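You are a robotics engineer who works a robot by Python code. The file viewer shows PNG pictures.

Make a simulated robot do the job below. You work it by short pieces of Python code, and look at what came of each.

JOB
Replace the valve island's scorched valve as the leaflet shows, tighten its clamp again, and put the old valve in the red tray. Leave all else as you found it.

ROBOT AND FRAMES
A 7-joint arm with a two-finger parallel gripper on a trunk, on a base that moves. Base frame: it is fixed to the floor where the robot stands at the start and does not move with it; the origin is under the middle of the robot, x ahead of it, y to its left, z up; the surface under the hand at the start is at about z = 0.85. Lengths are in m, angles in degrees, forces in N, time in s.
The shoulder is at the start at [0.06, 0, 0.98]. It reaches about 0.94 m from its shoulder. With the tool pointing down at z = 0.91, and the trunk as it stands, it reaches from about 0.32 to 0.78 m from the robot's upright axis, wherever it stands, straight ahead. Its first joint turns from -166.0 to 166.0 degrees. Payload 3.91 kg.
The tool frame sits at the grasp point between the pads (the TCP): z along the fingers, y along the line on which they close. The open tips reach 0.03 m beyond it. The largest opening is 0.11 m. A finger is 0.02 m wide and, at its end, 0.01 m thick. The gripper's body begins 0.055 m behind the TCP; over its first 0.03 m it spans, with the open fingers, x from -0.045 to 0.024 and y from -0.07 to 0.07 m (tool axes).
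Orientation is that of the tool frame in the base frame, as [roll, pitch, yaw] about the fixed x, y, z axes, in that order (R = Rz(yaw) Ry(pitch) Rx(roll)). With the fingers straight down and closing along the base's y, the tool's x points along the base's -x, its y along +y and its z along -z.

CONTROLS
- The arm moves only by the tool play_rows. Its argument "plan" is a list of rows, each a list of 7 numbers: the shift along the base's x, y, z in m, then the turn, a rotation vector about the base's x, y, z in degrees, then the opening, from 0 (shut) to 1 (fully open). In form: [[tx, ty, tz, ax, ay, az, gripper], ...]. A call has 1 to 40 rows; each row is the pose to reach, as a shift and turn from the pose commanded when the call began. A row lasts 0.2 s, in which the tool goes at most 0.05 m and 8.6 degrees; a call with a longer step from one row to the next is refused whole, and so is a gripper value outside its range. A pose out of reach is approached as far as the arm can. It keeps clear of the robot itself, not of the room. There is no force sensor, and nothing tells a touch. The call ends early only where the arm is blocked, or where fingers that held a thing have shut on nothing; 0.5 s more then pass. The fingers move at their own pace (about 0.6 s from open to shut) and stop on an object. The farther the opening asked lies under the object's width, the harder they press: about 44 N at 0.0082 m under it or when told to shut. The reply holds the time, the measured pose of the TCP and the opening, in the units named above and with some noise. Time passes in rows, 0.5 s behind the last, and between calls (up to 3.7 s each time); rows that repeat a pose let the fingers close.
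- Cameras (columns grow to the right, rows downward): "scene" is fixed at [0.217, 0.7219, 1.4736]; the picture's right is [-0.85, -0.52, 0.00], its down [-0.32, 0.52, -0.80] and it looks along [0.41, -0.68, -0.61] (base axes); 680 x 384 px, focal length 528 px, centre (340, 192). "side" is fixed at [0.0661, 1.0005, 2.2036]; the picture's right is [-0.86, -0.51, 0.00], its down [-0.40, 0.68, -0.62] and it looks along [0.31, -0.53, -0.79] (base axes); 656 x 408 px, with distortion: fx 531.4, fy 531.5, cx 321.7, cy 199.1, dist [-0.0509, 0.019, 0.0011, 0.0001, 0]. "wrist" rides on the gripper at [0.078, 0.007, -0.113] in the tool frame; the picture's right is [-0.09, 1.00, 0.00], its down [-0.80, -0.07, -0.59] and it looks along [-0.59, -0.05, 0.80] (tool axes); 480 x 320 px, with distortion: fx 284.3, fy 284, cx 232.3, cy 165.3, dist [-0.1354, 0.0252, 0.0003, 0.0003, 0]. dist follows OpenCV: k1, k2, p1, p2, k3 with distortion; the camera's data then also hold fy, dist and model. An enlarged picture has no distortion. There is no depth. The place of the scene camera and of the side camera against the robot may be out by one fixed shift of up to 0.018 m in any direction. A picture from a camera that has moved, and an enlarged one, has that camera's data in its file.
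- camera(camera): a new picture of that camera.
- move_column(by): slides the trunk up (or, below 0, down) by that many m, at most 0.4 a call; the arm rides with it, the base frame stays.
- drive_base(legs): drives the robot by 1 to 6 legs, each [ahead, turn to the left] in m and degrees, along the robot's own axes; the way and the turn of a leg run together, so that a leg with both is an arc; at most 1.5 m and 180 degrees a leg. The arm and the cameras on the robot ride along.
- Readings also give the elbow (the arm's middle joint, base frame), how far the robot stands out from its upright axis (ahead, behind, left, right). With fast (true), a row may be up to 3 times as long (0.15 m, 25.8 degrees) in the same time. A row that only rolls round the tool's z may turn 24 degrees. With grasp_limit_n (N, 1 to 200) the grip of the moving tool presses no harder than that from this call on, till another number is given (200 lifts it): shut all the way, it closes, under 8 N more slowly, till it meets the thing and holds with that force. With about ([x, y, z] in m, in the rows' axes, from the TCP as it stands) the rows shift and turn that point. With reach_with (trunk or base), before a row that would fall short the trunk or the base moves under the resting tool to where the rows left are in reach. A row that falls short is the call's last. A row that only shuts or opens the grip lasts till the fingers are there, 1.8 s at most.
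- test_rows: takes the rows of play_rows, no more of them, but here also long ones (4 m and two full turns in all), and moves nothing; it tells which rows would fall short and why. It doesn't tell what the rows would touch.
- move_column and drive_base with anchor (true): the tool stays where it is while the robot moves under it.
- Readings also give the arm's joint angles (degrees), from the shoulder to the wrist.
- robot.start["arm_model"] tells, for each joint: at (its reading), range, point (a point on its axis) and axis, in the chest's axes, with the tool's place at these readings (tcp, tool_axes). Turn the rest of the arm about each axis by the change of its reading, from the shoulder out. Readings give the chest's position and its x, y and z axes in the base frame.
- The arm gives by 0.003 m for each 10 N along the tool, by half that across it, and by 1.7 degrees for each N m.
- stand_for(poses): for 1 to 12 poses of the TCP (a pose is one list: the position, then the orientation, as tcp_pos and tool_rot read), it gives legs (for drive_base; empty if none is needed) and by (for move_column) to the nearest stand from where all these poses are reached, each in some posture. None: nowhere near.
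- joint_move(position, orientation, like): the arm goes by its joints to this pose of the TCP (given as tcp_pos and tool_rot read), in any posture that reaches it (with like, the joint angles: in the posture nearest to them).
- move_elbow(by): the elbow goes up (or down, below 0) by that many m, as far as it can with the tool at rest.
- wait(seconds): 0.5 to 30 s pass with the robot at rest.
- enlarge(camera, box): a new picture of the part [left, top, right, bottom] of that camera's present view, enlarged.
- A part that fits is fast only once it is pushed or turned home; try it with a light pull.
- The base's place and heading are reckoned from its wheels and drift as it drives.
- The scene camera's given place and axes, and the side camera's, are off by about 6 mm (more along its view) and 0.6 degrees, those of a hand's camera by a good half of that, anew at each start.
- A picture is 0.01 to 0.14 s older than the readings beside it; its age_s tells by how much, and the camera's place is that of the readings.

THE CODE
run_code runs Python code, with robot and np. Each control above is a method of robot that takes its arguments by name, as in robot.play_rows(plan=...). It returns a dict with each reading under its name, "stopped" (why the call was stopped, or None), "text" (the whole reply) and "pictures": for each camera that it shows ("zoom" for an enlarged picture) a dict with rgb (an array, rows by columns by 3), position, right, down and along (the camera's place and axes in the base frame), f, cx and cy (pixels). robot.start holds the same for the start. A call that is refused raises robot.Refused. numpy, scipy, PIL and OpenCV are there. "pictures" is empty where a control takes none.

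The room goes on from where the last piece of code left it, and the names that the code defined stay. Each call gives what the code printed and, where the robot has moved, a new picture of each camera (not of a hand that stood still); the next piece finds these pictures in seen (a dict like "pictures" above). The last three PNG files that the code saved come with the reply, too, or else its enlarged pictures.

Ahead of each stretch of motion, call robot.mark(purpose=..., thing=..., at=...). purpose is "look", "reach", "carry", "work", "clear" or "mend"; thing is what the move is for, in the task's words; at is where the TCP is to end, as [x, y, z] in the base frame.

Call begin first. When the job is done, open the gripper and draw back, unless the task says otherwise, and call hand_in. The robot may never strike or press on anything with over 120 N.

Request:
begin()

```text
The code runs in /workdir/runs/start0.
time: 0.0
tcp_pos: [0.4006, 0.0952, 1.0975]
tool_rot: [-180.0, 0.1, -180.0]
opening: 0.11
joint angles: [-9.6, -4.7, 5.7, 110.5, 0.5, 74.2, 15.1]
elbow: [0.0665, 0.0062, 1.3602]
trunk travel left (down, up): [-0.425, 0.185]
robot x, y, heading: [-0.0021, 0.0002, 0.1]
stands out: [0.448, 0.25, 0.258, 0.258]
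chest position: [0.0005, -0.0004, 0.9804]
chest axes: [[1.0, 0.0, 0.0], [0.0, 1.0, -0.0001], [0.0, 0.0001, 1.0]]
at 0 s; pictures: scene, wrist, side
```

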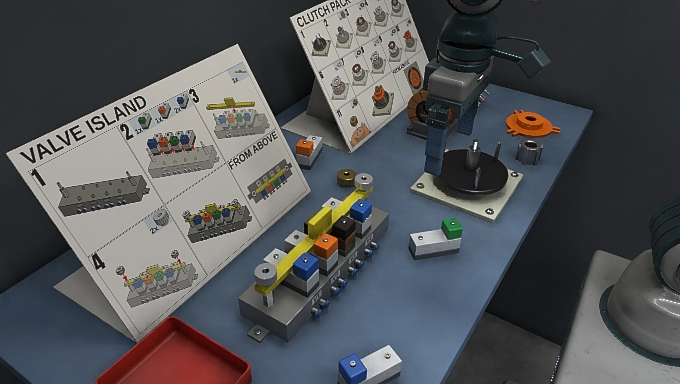

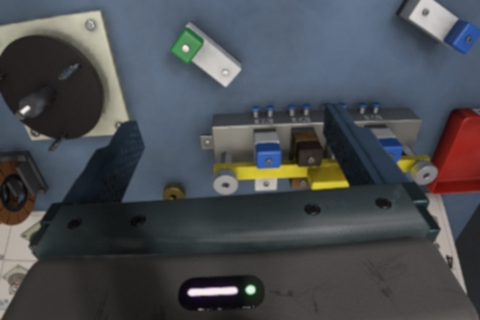

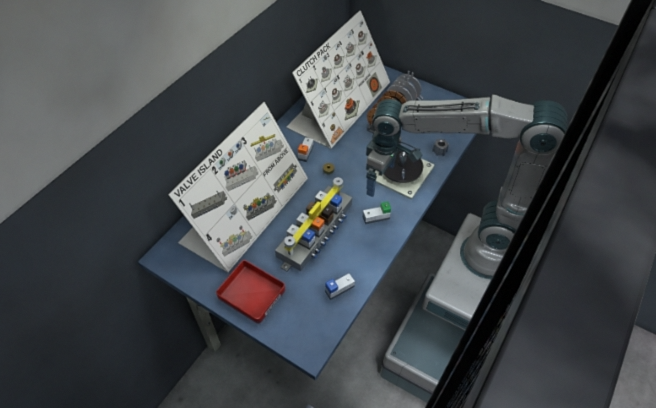

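```python
from PIL import Image
import json
print(robot.start.keys())
print(robot.start['arm_model'])
def zoom(cam,box,name):
    r=robot.enlarge(camera=cam,box=box)
    p=r['pictures']['zoom']
    Image.fromarray(p['rgb']).save(name)
    print(name,p['rgb'].shape,{k:v for k,v in p.items() if k!='rgb'})
    return p
z1=zoom('scene',[0,30,320,350],'a.png')
z2=zoom('scene',[110,70,240,200],'b.png')
z3=zoom('scene',[225,160,405,350],'c.png')
```

```text
dict_keys(['stopped', 'text', 'time', 'tcp_pos', 'tool_rot', 'opening', 'joint angles', 'elbow', 'trunk travel left (down, up)', 'robot x, y, heading', 'stands out', 'chest position', 'chest axes', 'pictures', 'arm_model'])
{'at': [-9.55, -4.72, 5.74, 110.45, 0.49, 74.24, 15.14], 'range': [[-164.0, 164.0], [-84.0, 118.0], [-147.0, 147.0], [2.0, 147.0], [-164.0, 164.0], [-115.0, 115.0], [-172.0, 172.0]], 'point': [[0.06, -0.0001, -0.1599], [0.06, -0.0001, 0.0001], [0.0507, -0.0017, 0.1137], [0.0655, 0.0046, 0.3819], [0.1794, 0.0358, 0.3878], [0.4005, 0.0956, 0.3232], [0.4005, 0.0956, 0.2532]], 'axis': [[0.0, 0.0001, -1.0], [-0.166, 0.9861, 0.0001], [-0.0811, -0.0137, 0.9966], [-0.2634, 0.9647, -0.0081], [0.929, 0.2513, -0.2716], [-0.2611, 0.9653, 0.0001], [0.0, 0.0001, -1.0]], 'slides': [False, False, False, False, False, False, False], 'tcp': [0.4005, 0.0956, 0.1182], 'tool_axes': [[-1.0, 0.0, 0.0], [0.0, 1.0, 0.0001], [0.0, 0.0001, -1.0]]}
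a.png (384, 680, 3) {'position': array([0.217 , 0.7219, 1.4736]), 'right': array([-0.8536, -0.5209,  0.    ]), 'down': array([-0.3159,  0.5177, -0.7951]), 'along': array([ 0.4142, -0.6787, -0.6065]), 'f': 633.0, 'cx': 408.0, 'cy': 194.4, 'age_s': 0.042}
b.png (384, 680, 3) {'position': array([0.217 , 0.7219, 1.4736]), 'right': array([-0.8536, -0.5209,  0.    ]), 'down': array([-0.3159,  0.5177, -0.7951]), 'along': array([ 0.4142, -0.6787, -0.6065]), 'f': 1558.2, 'cx': 827.4, 'cy': 360.4, 'age_s': 0.042}
c.png (384, 680, 3) {'position': array([0.217 , 0.7219, 1.4736]), 'right': array([-0.8536, -0.5209,  0.    ]), 'down': array([-0.3159,  0.5177, -0.7951]), 'along': array([ 0.4142, -0.6787, -0.6065]), 'f': 1066.1, 'cx': 390.5, 'cy': 64.7, 'age_s': 0.042}
at 0 s; pictures: a.png, b.png, c.png
```

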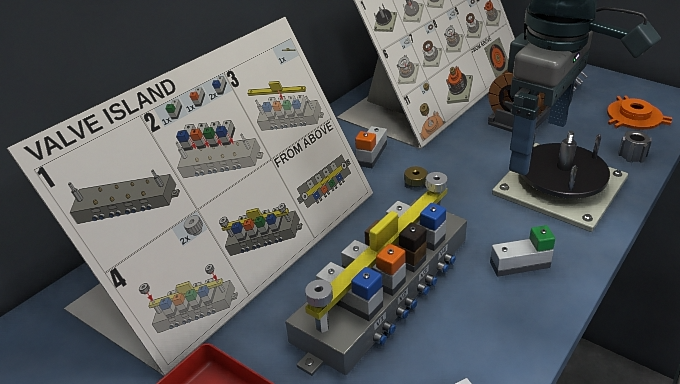

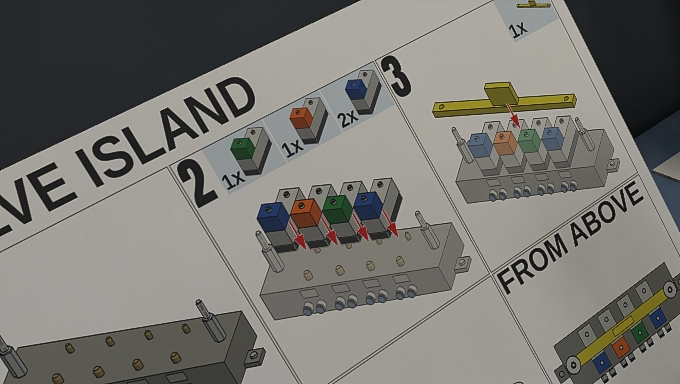

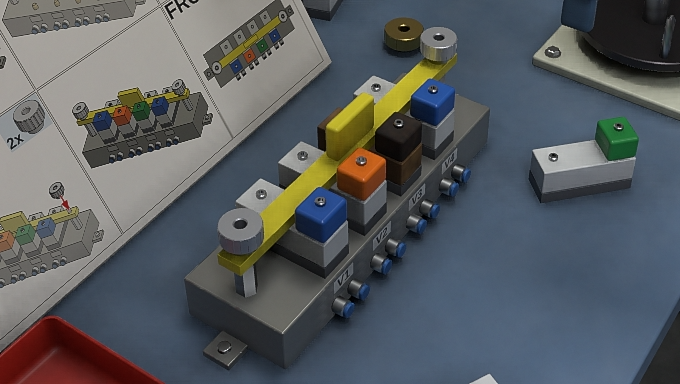

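```python
z1=zoom('scene',[45,155,175,228],'a.png')
z2=zoom('scene',[90,200,240,320],'b.png')
z3=zoom('scene',[175,140,315,250],'c.png')
```

```text
a.png (384, 680, 3) {'position': array([0.217 , 0.7219, 1.4736]), 'right': array([-0.8536, -0.5209,  0.    ]), 'down': array([-0.3159,  0.5177, -0.7951]), 'along': array([ 0.4142, -0.6787, -0.6065]), 'f': 2759.3, 'cx': 1543.1, 'cy': 194.6, 'age_s': 0.042}
b.png (384, 680, 3) {'position': array([0.217 , 0.7219, 1.4736]), 'right': array([-0.8536, -0.5209,  0.    ]), 'down': array([-0.3159,  0.5177, -0.7951]), 'along': array([ 0.4142, -0.6787, -0.6065]), 'f': 1688.1, 'cx': 900.0, 'cy': -25.6, 'age_s': 0.042}
c.png (384, 680, 3) {'position': array([0.217 , 0.7219, 1.4736]), 'right': array([-0.8536, -0.5209,  0.    ]), 'down': array([-0.3159,  0.5177, -0.7951]), 'along': array([ 0.4142, -0.6787, -0.6065]), 'f': 1841.5, 'cx': 671.6, 'cy': 181.5, 'age_s': 0.042}
at 0 s; pictures: a.png, b.png, c.png
```

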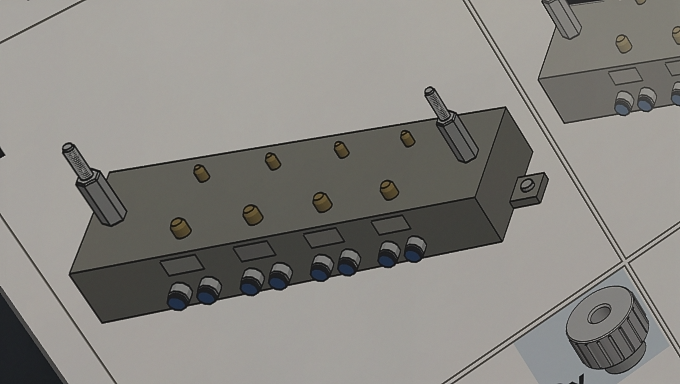

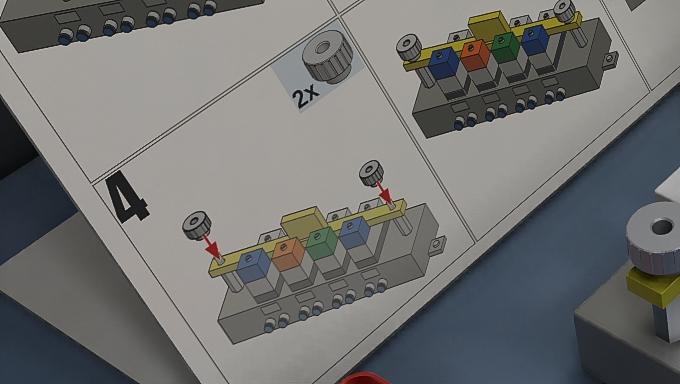

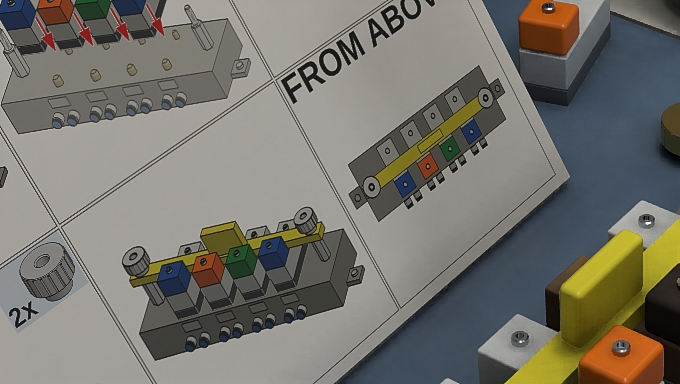

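```python
zs1=zoom('scene',[215,250,328,314],'a.png')
zs2=zoom('scene',[300,165,413,229],'b.png')
zs3=zoom('scene',[380,205,493,269],'c.png')
```

```text
a.png (384, 680, 3) {'position': array([0.217 , 0.7219, 1.4736]), 'right': array([-0.8536, -0.5209,  0.    ]), 'down': array([-0.3159,  0.5177, -0.7951]), 'along': array([ 0.4142, -0.6787, -0.6065]), 'f': 3165.1, 'cx': 751.0, 'cy': -348.0, 'age_s': 0.042}
b.png (384, 680, 3) {'position': array([0.217 , 0.7219, 1.4736]), 'right': array([-0.8536, -0.5209,  0.    ]), 'down': array([-0.3159,  0.5177, -0.7951]), 'along': array([ 0.4142, -0.6787, -0.6065]), 'f': 3165.1, 'cx': 241.0, 'cy': 162.0, 'age_s': 0.042}
c.png (384, 680, 3) {'position': array([0.217 , 0.7219, 1.4736]), 'right': array([-0.8536, -0.5209,  0.    ]), 'down': array([-0.3159,  0.5177, -0.7951]), 'along': array([ 0.4142, -0.6787, -0.6065]), 'f': 3165.1, 'cx': -239.0, 'cy': -78.0, 'age_s': 0.042}
at 0 s; pictures: a.png, b.png, c.png
```

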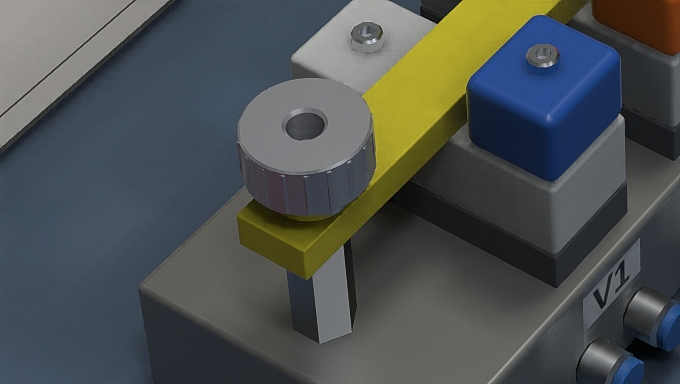

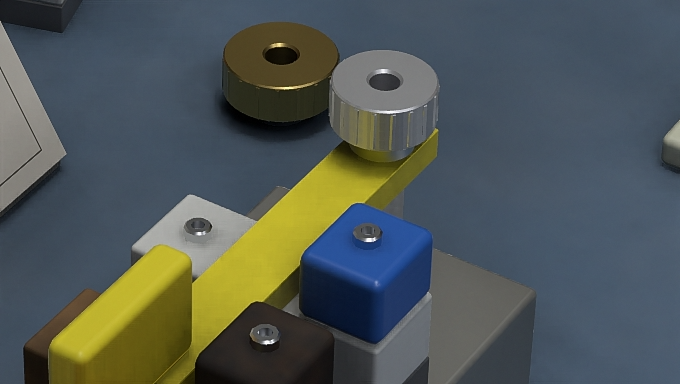

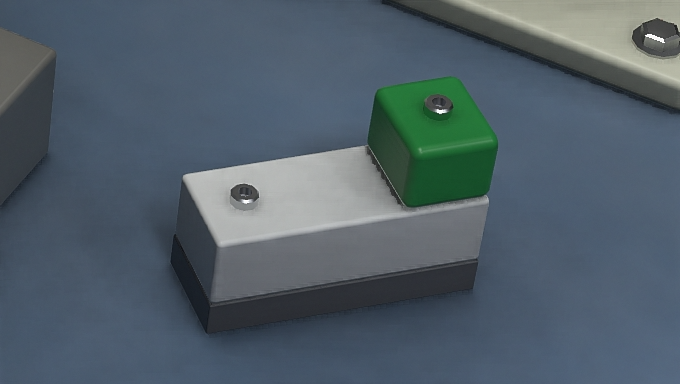

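```python
zw1=zoom('wrist',[190,90,450,210],'a.png')
zw2=zoom('wrist',[150,10,270,90],'b.png')
zd1=zoom('side',[260,165,410,275],'c.png')
print({k:v for k,v in robot.start['pictures']['wrist'].items() if k!='rgb'})
print({k:v for k,v in robot.start['pictures']['side'].items() if k!='rgb'})
print({k:v for k,v in robot.start['pictures']['scene'].items() if k!='rgb'})
```

```text
a.png (320, 480, 3) {'position': array([0.3213, 0.1024, 1.2113]), 'right': array([0.088 , 0.9961, 0.0017]), 'down': array([ 0.8013, -0.0718,  0.594 ]), 'along': array([ 0.5918, -0.0509, -0.8045]), 'f': 483.4, 'cx': 72.7, 'cy': 189.0, 'age_s': 0.044}
b.png (320, 480, 3) {'position': array([0.3213, 0.1024, 1.2113]), 'right': array([0.088 , 0.9961, 0.0017]), 'down': array([ 0.8013, -0.0718,  0.594 ]), 'along': array([ 0.5918, -0.0509, -0.8045]), 'f': 1031.8, 'cx': 326.3, 'cy': 596.3, 'age_s': 0.044}
c.png (412, 656, 3) {'position': array([0.0661, 1.0005, 2.2036]), 'right': array([-0.8616, -0.5077,  0.    ]), 'down': array([-0.3999,  0.6787, -0.616 ]), 'along': array([ 0.3127, -0.5307, -0.7877]), 'f': 1985.3, 'cx': 278.0, 'cy': 127.6, 'age_s': 0.044}
{'position': array([0.3213, 0.1024, 1.2113]), 'right': array([0.088 , 0.9961, 0.0017]), 'down': array([ 0.8013, -0.0718,  0.594 ]), 'along': array([ 0.5918, -0.0509, -0.8045]), 'f': 284.3, 'cx': 232.3, 'cy': 165.3, 'fy': 284.0, 'dist': array([-0.1354,  0.0252,  0.0003,  0.0003,  0.    ]), 'model': 'radial', 'age_s': 0.044}
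{'position': array([0.0661, 1.0005, 2.2036]), 'right': array([-0.8616, -0.5077,  0.    ]), 'down': array([-0.3999,  0.6787, -0.616 ]), 'along': array([ 0.3127, -0.5307, -0.7877]), 'f': 531.4, 'cx': 321.7, 'cy': 199.1, 'fy': 531.5, 'dist': array([-0.0509,  0.019 ,  0.0011,  0.0001,  0.    ]), 'model': 'radial', 'age_s': 0.044}
{'position': array([0.217 , 0.7219, 1.4736]), 'right': array([-0.8536, -0.5209,  0.    ]), 'down': array([-0.3159,  0.5177, -0.7951]), 'along': array([ 0.4142, -0.6787, -0.6065]), 'f': 527.5, 'cx': 340.0, 'cy': 192.0, 'age_s': 0.042}
at 0 s; pictures: a.png, b.png, c.png
```

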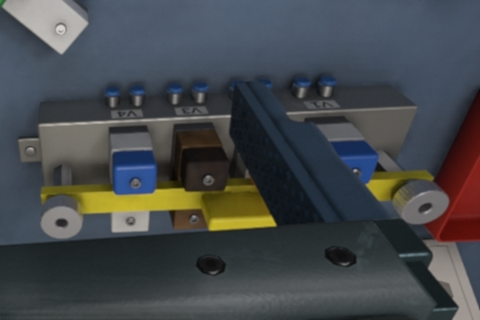

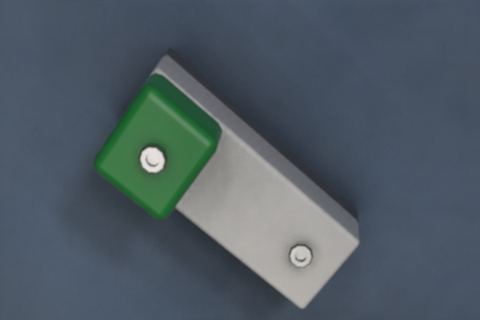

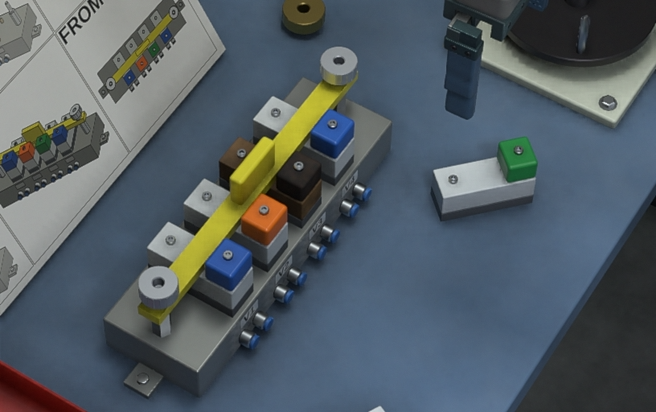

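```python
import cv2
from scipy.spatial.transform import Rotation as Rot
from scipy.optimize import least_squares
def ray(p,u,v):
    if 'dist' in p:
        K=np.array([[p['f'],0,p['cx']],[0,p['fy'],p['cy']],[0,0,1]])
        x,y=cv2.undistortPointsIter(np.array([[[u,v]]],float),K,np.array(p['dist']),None,None,(3,50,1e-9))[0,0]
    else:
        x=(u-p['cx'])/p['f'];y=(v-p['cy'])/p['f']
    d=x*np.array(p['right'])+y*np.array(p['down'])+np.array(p['along'])
    return np.array(p['position']),d/np.linalg.norm(d)
def onz(p,u,v,z):
    o,d=ray(p,u,v);return o+d*(z-o[2])/d[2]
def tri(*obs):
    A=np.zeros((3,3));b=np.zeros(3);rs=[]
    for p,u,v in obs:
        o,d=ray(p,u,v);M=np.eye(3)-np.outer(d,d);A+=M;b+=M@o;rs.append((o,M))
    X=np.linalg.solve(A,b)
    return X,[round(float(np.linalg.norm(M@(X-o))),4) for o,M in rs]
def proj(p,X):
    X=np.atleast_2d(X)-np.array(p['position'])
    c=np.stack([X@p['right'],X@p['down'],X@p['along']],1)
    if 'dist' in p:
        K=np.array([[p['f'],0,p['cx']],[0,p['fy'],p['cy']],[0,0,1]])
        return cv2.projectPoints(c,np.zeros(3),np.zeros(3),K,np.array(p['dist']))[0][:,0]
    return np.stack([p['cx']+p['f']*c[:,0]/c[:,2],p['cy']+p['f']*c[:,1]/c[:,2]],1)
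np.set_printoptions(precision=4,suppress=True,linewidth=150)
print('nutA(V1)',tri((zs1,304,123),(zw1,425,208),(zd1,158,282)))
print('nutB(V4)',tri((zs2,384,79),(zw1,61,223),(zd1,338,61)))
print('V4 coil screw',tri((zs2,367,231),(zw1,135,184),(zd1,333,124)))
print('V4 rear screw',tri((zs2,198,225),(zw1,130,221),(zd1,275,112)))
print('V3 coil screw',tri((zs2,264,334),(zw1,208,181),(zd1,298,165)))
print('green coil screw',tri((zs3,438,103),(zw2,152,160),(zd1,518,150)))
print('green rear screw',tri((zs3,244,193),(zw2,301,256),(zd1,453,179)))
def Z(cam,box):
    return robot.enlarge(camera=cam,box=[float(b) for b in box])['pictures']['zoom']
def show(ps,name,cols=2,scale=1):
    ims=[p['rgb'] if isinstance(p,dict) else p for p in ps]
    if scale!=1: ims=[cv2.resize(i,None,fx=scale,fy=scale,interpolation=cv2.INTER_CUBIC) for i in ims]
    h=max(i.shape[0] for i in ims);w=max(i.shape[1] for i in ims)
    rows=(len(ims)+cols-1)//cols
    out=np.zeros((rows*h,min(cols,len(ims))*w,3),np.uint8)
    for k,i in enumerate(ims):
        out[(k//cols)*h:(k//cols)*h+i.shape[0],(k%cols)*w:(k%cols)*w+i.shape[1]]=i
    Image.fromarray(out).save(name)
w1=Z('wrist',[200,135,290,195]);w2=Z('wrist',[270,130,360,190]);w3=Z('wrist',[360,130,450,190])
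show([w1],'a.png');show([w2],'b.png');show([w3],'c.png')
```

```text
nutA(V1) (array([0.5664, 0.334 , 0.945 ]), [0.0067, 0.008, 0.0063])
nutB(V4) (array([0.5595, 0.0708, 0.9408]), [0.0062, 0.0075, 0.0055])
V4 coil screw (array([0.5321, 0.1272, 0.9358]), [0.0067, 0.0073, 0.0056])
V4 rear screw (array([0.5881, 0.1246, 0.9121]), [0.0069, 0.0084, 0.006])
V3 coil screw (array([0.5341, 0.1787, 0.9366]), [0.0063, 0.0077, 0.0061])
green coil screw (array([0.4   , 0.045 , 0.8966]), [0.007, 0.0076, 0.0047])
green rear screw (array([0.4391, 0.0837, 0.8739]), [0.0072, 0.0078, 0.0052])
at 0 s; pictures: a.png, b.png, c.png
```

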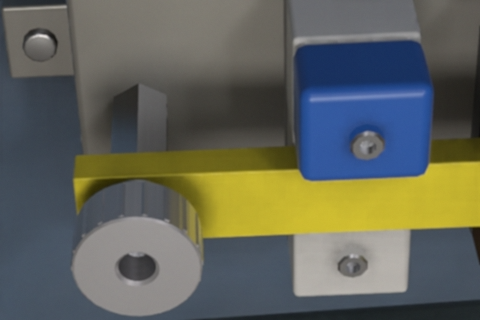

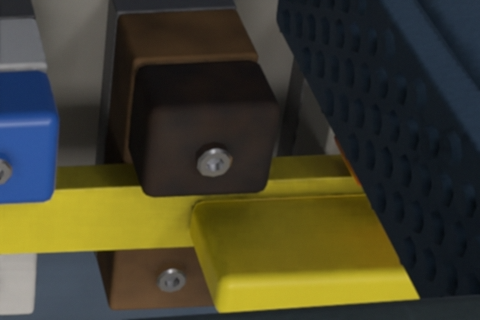

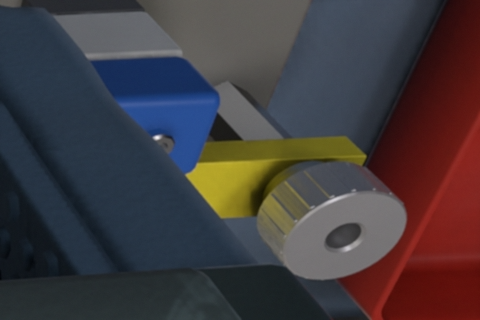

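```python
f1=Z('scene',[380,95,530,180])
f2=Z('wrist',[60,105,210,205]);f3=Z('wrist',[290,90,440,190])
f4=Z('side',[320,135,430,204])
show([f1],'a.png',scale=2);show([f2,f3],'b.png',scale=1.5);show([f4],'c.png',scale=2)
```

```text
at 0 s; pictures: a.png, b.png, c.png
```

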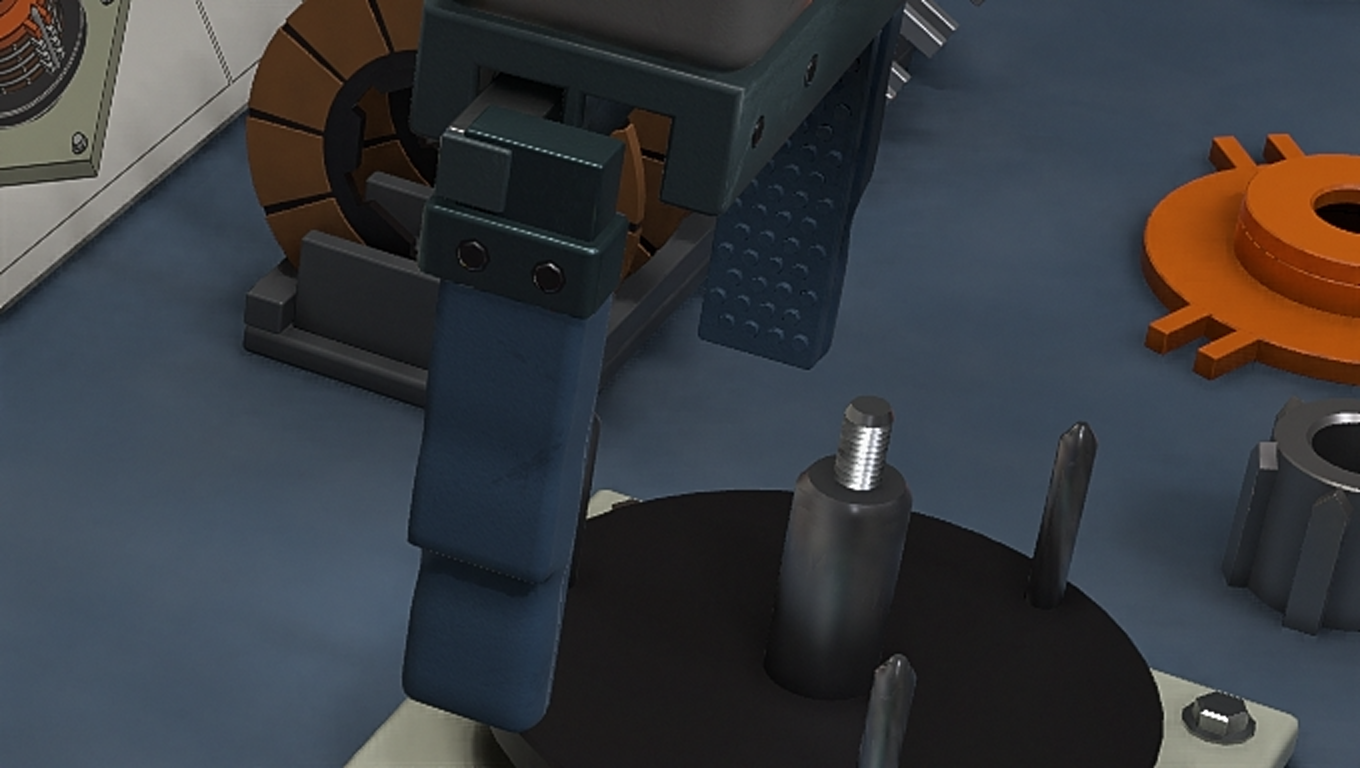

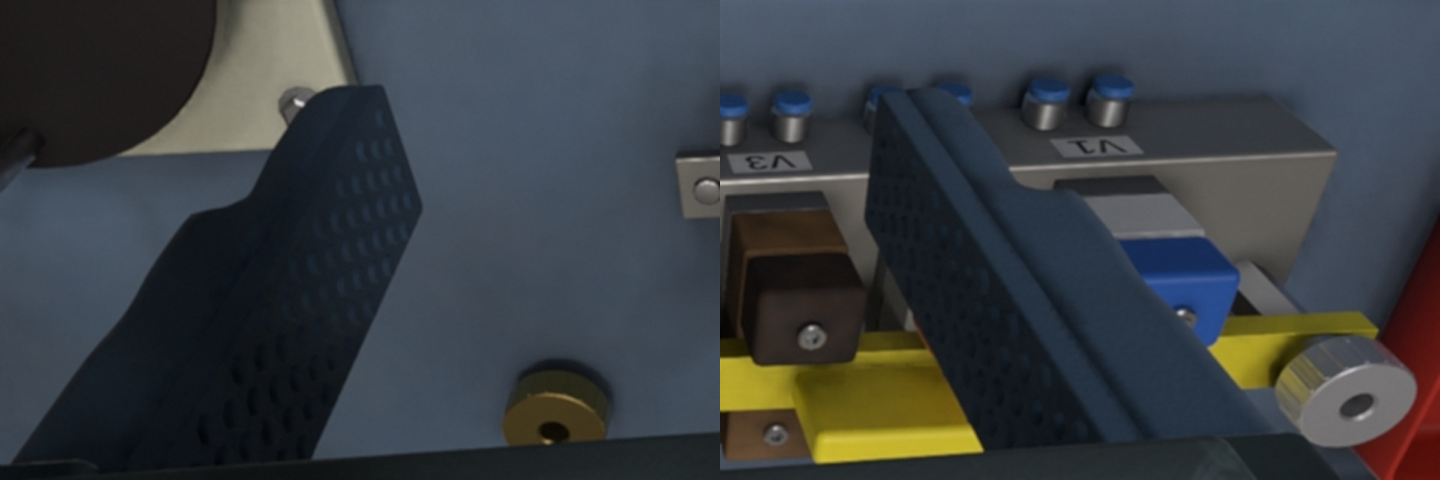

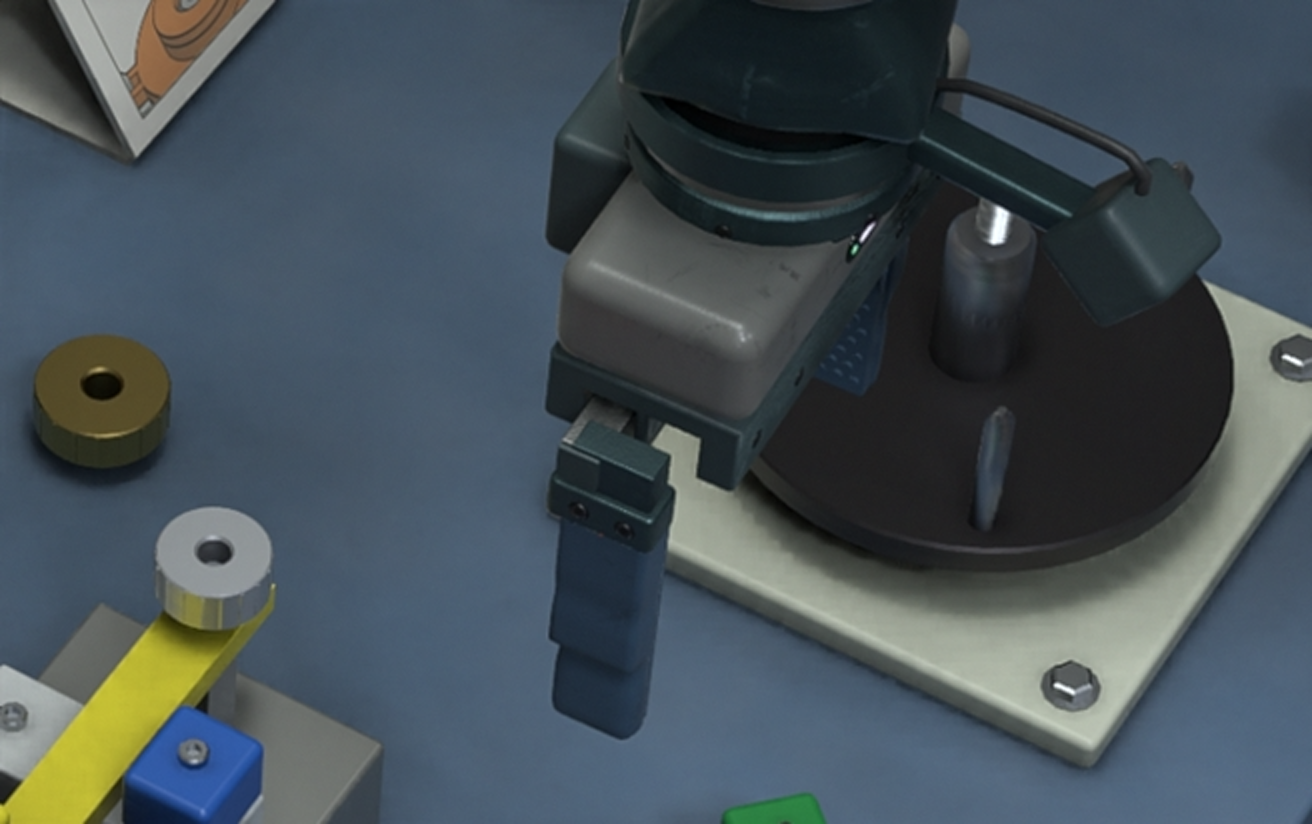

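```python
def pose_of(r):
    return np.array(r['tcp_pos'],float),Rot.from_euler('xyz',r['tool_rot'],degrees=True).as_matrix()
P0=(np.array([0.4005,0.0953,1.098]),np.diag([-1.,1,-1]))
OBS=[]  # (cam, pic, u, v, name, pose, sigma_native_px)
def add(cam,p,u,v,name,pose=None,s=0.3):
    OBS.append((cam,{k:(np.array(x) if k in('position','right','down','along') else x) for k,x in p.items() if k!='rgb'},u,v,name,pose,s))
NATF={'scene':527.5,'side':531.4,'wrist':284.3}
CORR={c:np.zeros(6) for c in NATF}
def corr(cam,p,c=None):
    c=CORR[cam] if c is None else c
    Rm=np.stack([p['right'],p['down'],p['along']],1)
    q=dict(p);q['position']=np.array(p['position'])+Rm@c[:3]
    R2=Rm@Rot.from_rotvec(c[3:]).as_matrix()
    q['right'],q['down'],q['along']=R2.T
    return q
PRIOR={'T:Lp':([0.01,-0.055,0.03],[.001,.0005,.001]),'T:Lm':([-0.01,-0.055,0.03],[.001,.0005,.001]),'T:Rp':([0.01,0.055,0.03],[.001,.0005,.001]),'T:Rm':([-0.01,0.055,0.03],[.001,.0005,.001])}
for n,o in {
 'nutA':[(zs1,304,123),(w3,343,236),(zd1,158,282)],
 'nutB':[(zs2,384,79),(w1,137,268),(f4,213/2,550/2)],
 'V4c':[(zs2,367,231),(w1,368,147),(f4,193/2,750/2)],
 'V4r':[(zs2,198,225),(w1,353,267),(zd1,275,112)],
 'V3c':[(zs2,264,334),(w2,215,163),(zd1,298,165)],
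 'Gc':[(zs3,438,103),(zw2,152,160),(zd1,518,150)],
 'Gr':[(zs3,244,193),(zw2,301,256),(zd1,453,179)],
 'T:s1':[(f1,757/2,131/2),(zw1,341,257),(f4,755/2,440/2)],
 'T:s2':[(f1,811/2,69/2),(zw1,211,265),(f4,799/2,376/2)],
 'T:Lp':[(f1,810/2,369/2),(f2,382/1.5,86/1.5),(f4,862/2,394/2)],
 'T:Lm':[(f1,699/2,337/2),(f2,422/1.5,208/1.5),None],
 'T:Rp':[None,(f3,160/1.5,93/1.5),None],
 'T:Rm':[None,(f3,145/1.5,219/1.5),None],
 'brass':[(zs2,281,53),(f2,555/1.5,433/1.5),(f4,102/2,383/2)],
 'cornerB':[(zs2,535,291),(zw1,39,123),(f4,382/2,744/2)],
 'cornerA':[None,(f3,615/1.5,153/1.5),(zd1,197,372)],
 }.items():
    for cam,x in zip(['scene','wrist','side'],o):
        if x: add(cam,*x,n,P0)
PTS={}
EXTRA=[]
def solve(verbose=True):
    names=sorted({o[4] for o in OBS})
    x0=[CORR[c] for c in NATF]
    for n in names:
        if n not in PTS:
            if n in PRIOR: PTS[n]=np.array(PRIOR[n][0],float)
            else:
                oo=[o for o in OBS if o[4]==n]
                X=tri(*[(corr(o[0],o[1]),o[2],o[3]) for o in oo])[0] if len(oo)>1 else onz(oo[0][1],oo[0][2],oo[0][3],0.9)
                if n.startswith('T:'): X=oo[0][5][1].T@(X-oo[0][5][0])
                PTS[n]=X
        x0.append(PTS[n])
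    x0=np.concatenate(x0)
    def res(x,det=False):
        C={c:x[6*i:6*i+6] for i,c in enumerate(NATF)}
        Pn={n:x[18+3*i:21+3*i] for i,n in enumerate(names)}
        r=[]
        for cam,p,u,v,n,pose,s in OBS:
            X=Pn[n]
            if n.startswith('T:'): X=pose[0]+pose[1]@X
            e=(proj(corr(cam,p,C[cam]),X)[0]-[u,v])*NATF[cam]/p['f']
            if det and np.linalg.norm(e)>2*s: print('  res',cam,n,e)
            r.append(e/s)
        r.append(C['scene']/np.r_[[.012]*3,[np.radians(.5)]*3]);r.append(C['side']/np.r_[[.012]*3,[np.radians(.5)]*3]);r.append(C['wrist']/np.r_[[.003]*3,[np.radians(.3)]*3])
        for n in names:
            if n in PRIOR: r.append((Pn[n]-PRIOR[n][0])/PRIOR[n][1])
        for f in EXTRA: r.append(np.atleast_1d(f(Pn)))
        return np.concatenate(r)
    s=least_squares(res,x0,x_scale=0.001,loss='soft_l1',f_scale=2)
    cov=np.linalg.pinv(s.jac.T@s.jac);sd=np.sqrt(np.diag(cov))
    for i,c in enumerate(NATF):
        CORR[c]=s.x[6*i:6*i+6]
        if verbose: print(c,CORR[c][:3],np.degrees(CORR[c][3:]),'sd',sd[6*i:6*i+3],np.degrees(sd[6*i+3:6*i+6]))
    for i,n in enumerate(names):
        PTS[n]=s.x[18+3*i:21+3*i]
        if verbose: print(n,PTS[n],sd[18+3*i:21+3*i])
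    res(s.x,True);print('cost',s.cost)
EXTRA+= [lambda P:(P['nutA'][2]-P['nutB'][2])/.0003, lambda P:(P['V4c'][2]-P['V3c'][2])/.0002,lambda P:(P['cornerA'][2]-P['cornerB'][2])/.0003,
  lambda P:np.r_[P['T:Lp'][0]+P['T:Lm'][0],P['T:Rp'][0]+P['T:Rm'][0],P['T:Lp'][0]-P['T:Rp'][0],P['T:Lp'][2]-P['T:Rp'][2],P['T:Lp'][2]-P['T:Lm'][2],P['T:Rp'][2]-P['T:Rm'][2],P['T:Lp'][1]+P['T:Rp'][1],P['T:Lm'][1]+P['T:Rm'][1]]/.0003]
solve()
g1=Z('side',[200,230,400,360]);g2=Z('scene',[260,110,560,280])
show([g1],'a.png',scale=2);show([g2],'b.png',scale=2)
```

```text
scene [ 0.0096 -0.0043  0.0114] [-0.1683  0.6115 -0.2777] sd [0.0035 0.0026 0.0053] [0.208  0.2637 0.1906]
side [ 0.0131 -0.0029  0.0192] [-0.2911 -0.1097 -0.0616] sd [0.0062 0.0049 0.0102] [0.1941 0.2451 0.1944]
wrist [ 0.0003  0.0013 -0.0049] [-0.1838 -0.0056  0.2585] sd [0.0007 0.0007 0.0009] [0.2263 0.2121 0.1188]
Gc [0.3898 0.0481 0.9074] [0.0008 0.0008 0.002 ]
Gr [0.4279 0.0862 0.8857] [0.001  0.0007 0.0022]
T:Lm [-0.0095 -0.0552  0.0301] [0.0002 0.0003 0.0005]
T:Lp [ 0.0095 -0.0552  0.0301] [0.0002 0.0003 0.0005]
T:Rm [-0.0095  0.0552  0.0301] [0.0002 0.0003 0.0006]
T:Rp [0.0095 0.0552 0.0301] [0.0002 0.0003 0.0005]
T:s1 [ 0.023   0.0452 -0.0631] [0.0007 0.0005 0.0008]
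T:s2 [ 0.0232  0.0247 -0.0632] [0.0007 0.0004 0.0008]
V3c [0.52   0.1789 0.9475] [0.0013 0.0007 0.0018]
V4c [0.5182 0.1291 0.9476] [0.0013 0.0006 0.0018]
V4r [0.5718 0.127  0.9257] [0.0018 0.0008 0.0022]
brass [ 0.6318 -0.0224  0.8705] [0.0029 0.002  0.0034]
cornerA [0.5105 0.3471 0.8876] [0.0016 0.0018 0.0024]
cornerB [0.4977 0.0617 0.8876] [0.0014 0.001  0.0024]
nutA [0.553  0.3294 0.9541] [0.0016 0.0016 0.0019]
nutB [0.543  0.0753 0.9541] [0.0015 0.0008 0.0019]
cost 11.327833776058274
at 0 s; pictures: a.png, b.png
```

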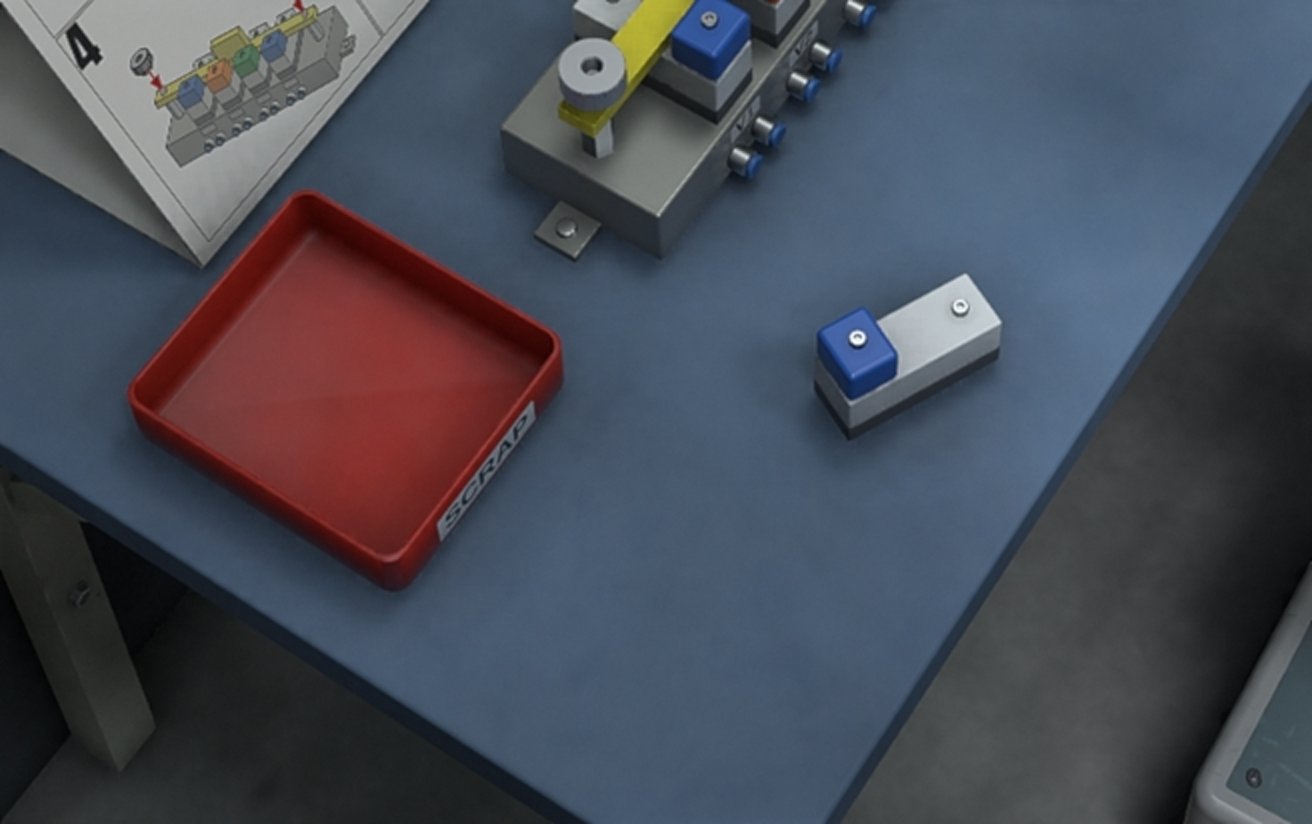

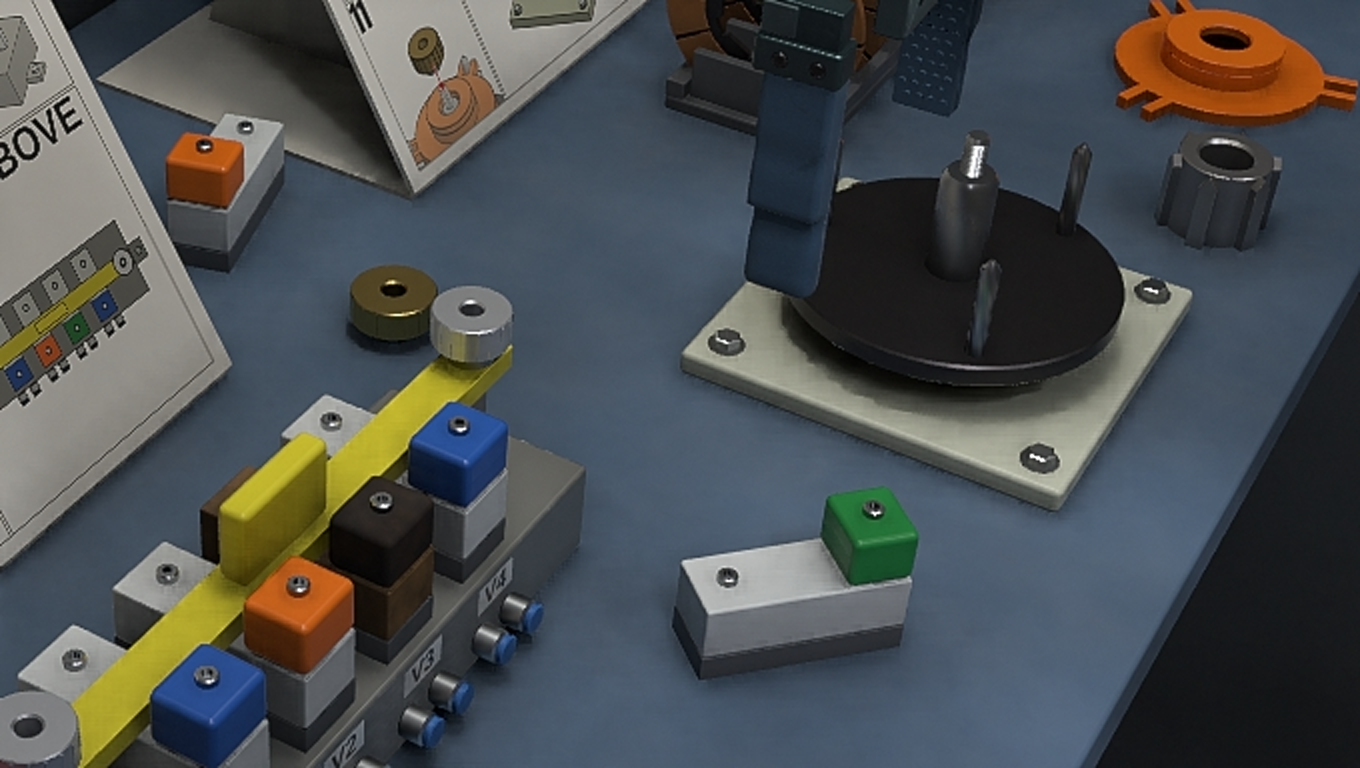

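```python
S=lambda p:corr('scene',p); D=lambda p:corr('side',p); W=lambda p:corr('wrist',p)
def below(p,X,u,v):
    o,d=ray(p,u,v);t=np.dot(X[:2]-o[:2],d[:2])/np.dot(d[:2],d[:2]);return o+t*d
zt=PTS['nutA'][2]
a=onz(S(zs1),237,127,zt);b=onz(S(zs1),372,122,zt);print('nut dia',np.linalg.norm(a-b))
f=onz(S(zs1),300,174,zt);print('knurl bottom',below(S(zs1),f,305,216))
# bar end
X,e=tri((S(zs1),306,251),(W(w3),365,153));print('bar top corner A front',X,e, below(S(zs1),X,309,280)); print('other',onz(S(zs1),237,213,X[2]))
zb=X[2]
print('bar B',onz(W(w1),74,179,zb),onz(S(zs2),438,130,zb))
# handle
X,e=tri((S(zs2),174,249),(W(w2),217,296));print('handle top end B',X,e)
print('handle A',onz(S(zs2),62,350,X[2]))
# green valve
zg=PTS['Gr'][2]-0.003
c=[onz(S(zs3),u,v,zg) for u,v in [(182,175),(218,244),(489,196)]];print(np.array(c),np.linalg.norm(c[0]-c[1]),np.linalg.norm(c[2]-c[1]))
print('green bottom',below(S(zs3),c[1],208,333),below(S(zs3),c[1],211,303))
print('wrist green',[onz(W(zw2),u,v,zg) for u,v in [(303,310),(360,241),(165,54)]])
print('manifold bottom',below(D(g1),PTS['cornerA'],660/2,258/2))
print('tray',[onz(D(g1),u/2,v/2,0.878) for u,v in [(303,185),(567,335),(393,570),(123,398)]])
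full=robot.start['pictures']
print('leaflet bottom',onz(S(full['scene']),311,191,0.848),onz(S(full['scene']),138,343,0.848))
print('leaflet top',tri((S(full['scene']),238,44),(D(full['side']),264,102)),tri((S(full['scene']),6,152),(D(full['side']),168,194)))
print('blue spare',onz(D(g1),857/2,338/2,0.907),onz(D(g1),960/2,307/2,0.886))
print('table edge',[onz(D(full['side']),u,v,0.848) for u,v in [(316,377),(139,262),(470,145)]])
print('clutch plate',[onz(S(g2),u/2,v/2,0.856) for u,v in [(682,357),(1058,497),(1192,290)]])
```

```text
nut dia 0.030027210356353876
knurl bottom [0.5443 0.3422 0.9406]
bar top corner A front [0.5431 0.3444 0.932 ] [0.0, 0.0] [0.5431 0.3445 0.9224]
other [0.5632 0.3436 0.932 ]
bar B [0.5326 0.0611 0.932 ] [0.5323 0.0614 0.932 ]
handle top end B [0.5473 0.1779 0.9624] [0.0002, 0.0002]
handle A [0.5501 0.2253 0.9624]
[[0.4465 0.0852 0.8827]
 [0.4265 0.1053 0.8827]
 [0.3709 0.0486 0.8827]] 0.028436497677956526 0.07941603066020306
green bottom [0.426  0.1052 0.8492] [0.4262 0.1053 0.8606]
wrist green [array([0.447 , 0.0847, 0.8827]), array([0.426 , 0.1053, 0.8827]), array([0.3672, 0.053 , 0.8827])]
manifold bottom [0.5103 0.347  0.8499]
tray [array([0.6615, 0.4109, 0.878 ]), array([0.5157, 0.4143, 0.878 ]), array([0.518 , 0.5454, 0.878 ]), array([0.6657, 0.539 , 0.878 ])]
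leaflet bottom [0.6773 0.0363 0.848 ] [0.6891 0.4573 0.848 ]
leaflet top (array([0.8244, 0.0348, 1.1115]), [0.0003, 0.0003]) (array([0.8395, 0.4529, 1.1128]), [0.0002, 0.0002])
blue spare [0.3969 0.3642 0.907 ] [0.3709 0.3176 0.886 ]
table edge [array([0.3129, 0.5886, 0.848 ]), array([0.9361, 0.5635, 0.848 ]), array([ 0.2688, -0.3796,  0.848 ])]
clutch plate [array([ 0.5119, -0.0615,  0.856 ]), array([ 0.3453, -0.0566,  0.856 ]), array([ 0.3395, -0.2268,  0.856 ])]
at 0 s; pictures: none, as the robot has not moved
```

```python
CMD=dict(p=np.array([0.4005,0.0953,1.098]),yaw=0.0,g=1.0)
LOG=[]
def Rtool(yaw): return Rot.from_euler('z',yaw,degrees=True).as_matrix()@np.diag([-1.,1,-1])
def rep(r):
    p,R=pose_of(r);e=Rot.from_matrix(R@Rtool(CMD['yaw']).T).as_rotvec(degrees=True)
    print('t',r['time'],'tcp',p,'err mm',np.round((p-CMD['p'])*1000,1),'rot err',np.round(e,2),'yaw',round(CMD['yaw'],1),'open',r['opening'],'j',r['joint angles'],'stopped',r['stopped'])
def play(absrows,test=False,**kw):
    global last
    a=np.array(absrows,float)
    rows=[[*(x[:3]-CMD['p']),0,0,x[3]-CMD['yaw'],x[4]] for x in a]
    rows=[[float(v) for v in x] for x in rows]
    if test:
        r=robot.test_rows(plan=rows);print(r['text']);return r
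    r=robot.play_rows(plan=rows,**kw)
    CMD.update(p=a[-1,:3].copy(),yaw=a[-1,3],g=a[-1,4]);last=r
    LOG.append((dict(CMD),{k:v for k,v in r.items() if k!='pictures'}))
    rep(r)
    if r['stopped']: print(r['text']); raise RuntimeError('stopped')
    return r
def cur(): return np.r_[CMD['p'],CMD['yaw'],CMD['g']]
def path(wps,step=0.04,rot=8.3,blend=0.02,start=None,ease=True):
    # wps: [x,y,z,yaw,g]; corners rounded, resampled inside the row limits
    P=[cur() if start is None else np.array(start,float)]+[np.array(w,float) for w in wps]
    Q=[P[0]]
    for i in range(1,len(P)-1):
        a,b,c=P[i-1:i+2];la=np.linalg.norm((b-a)[:3]);lc=np.linalg.norm((c-b)[:3])
        if blend<=0 or la<1e-6 or lc<1e-6: Q.append(b);continue
        s=b+(a-b)*min(blend/la,.5);e=b+(c-b)*min(blend/lc,.5)
        for t in np.linspace(0,1,12): Q.append((1-t)**2*s+2*t*(1-t)*b+t*t*e)
    Q.append(P[-1]);Q=np.array(Q);d=np.diff(Q,axis=0)
    c=np.r_[0,np.cumsum(np.maximum(np.maximum(np.linalg.norm(d[:,:3],axis=1)/step,abs(d[:,3])/rot),1e-9))]
    n=max(1,int(np.ceil(c[-1]-1e-6)))
    w=np.r_[.5,np.ones(n-1),.5] if ease else np.ones(n)
    s=np.cumsum(w)/w.sum()*c[-1]
    return [np.array([np.interp(t,c,Q[:,k]) for k in range(5)]) for t in s]
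G=lambda w:w/0.11
B=PTS['nutB']
rows=path([[B[0],B[1],1.0,-152,G(0.046)]]);print(len(rows))
play(rows,test=True)
robot.mark(purpose='reach',thing='clamp nut beside V4',at=[float(B[0]),float(B[1]),0.968])
r=play(rows)
print(r['text'])
```

```text
20
every row is in reach
t 4.8 tcp [0.5436 0.0773 1.    ] err mm [0.6 2.  0. ] rot err [-0.04 -0.14 -0.2 ] yaw -152.0 open 0.0451 j [-14.5, 19.1, -6.9, 97.6, 2.5, 63.5, 159.0] stopped None
time: 4.8
tcp_pos: [0.5436, 0.0773, 1.0]
tool_rot: [179.9, -0.1, 27.8]
opening: 0.0451
joint angles: [-14.5, 19.1, -6.9, 97.6, 2.5, 63.5, 159.0]
elbow: [0.2183, 0.0372, 1.3292]
joints allow a turn about the tool's z of: [20.0, -360.0]
trunk travel left (down, up): [-0.425, 0.185]
robot x, y, heading: [-0.0021, 0.0002, 0.1]
stands out: [0.642, 0.25, 0.258, 0.258]
chest position: [0.0008, -0.0004, 0.9804]
chest axes: [[1.0, 0.0, -0.0003], [0.0, 1.0, -0.0002], [0.0003, 0.0002, 1.0]]
at 5 s; pictures: scene, wrist, side
```

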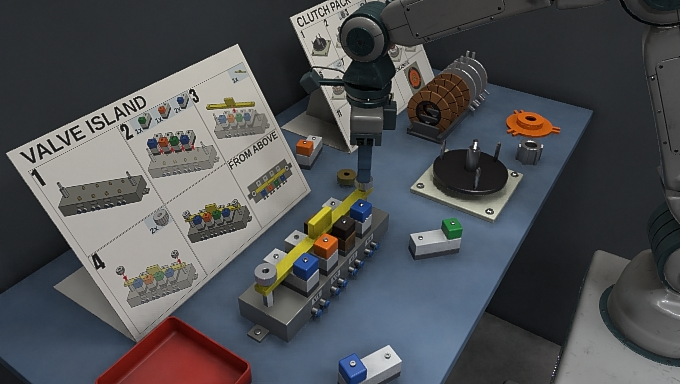

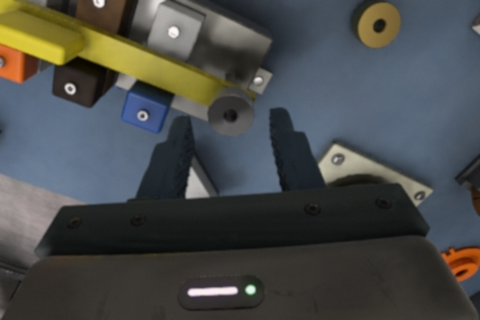

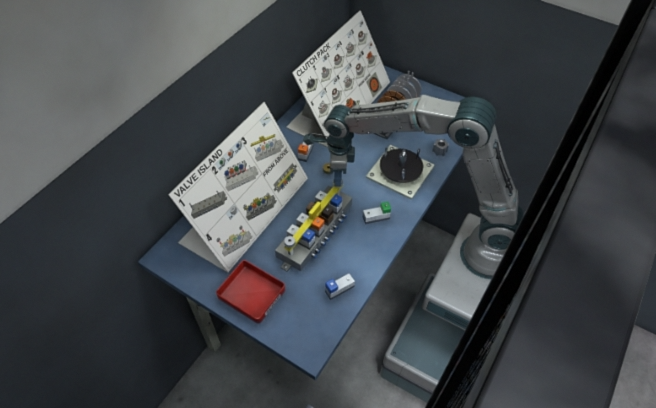

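```python
for i in range(3):
    r=robot.camera(camera='wrist');print({k:v for k,v in r.items() if k not in('pictures',)}, r['pictures']['wrist']['position'],r['pictures']['wrist']['along'])
h1=Z('wrist',[165,65,300,155]);h2=Z('wrist',[40,0,220,130]);h3=Z('wrist',[320,0,420,66]);h4=Z('scene',[310,145,423,209])
show([h1],'a.png',scale=2);show([h2,h3],'b.png',scale=1.5);show([h4],'c.png',scale=2)
```

```text
{'stopped': None, 'text': 'taken', 'taken': ''} [0.6155 0.1075 1.1129] [-0.5478 -0.2291 -0.8046]
{'stopped': None, 'text': 'taken', 'taken': ''} [0.6155 0.1075 1.1129] [-0.5478 -0.2291 -0.8046]
{'stopped': None, 'text': 'taken', 'taken': ''} [0.6155 0.1075 1.1129] [-0.5478 -0.2291 -0.8046]
at 5 s; pictures: a.png, b.png, c.png
```

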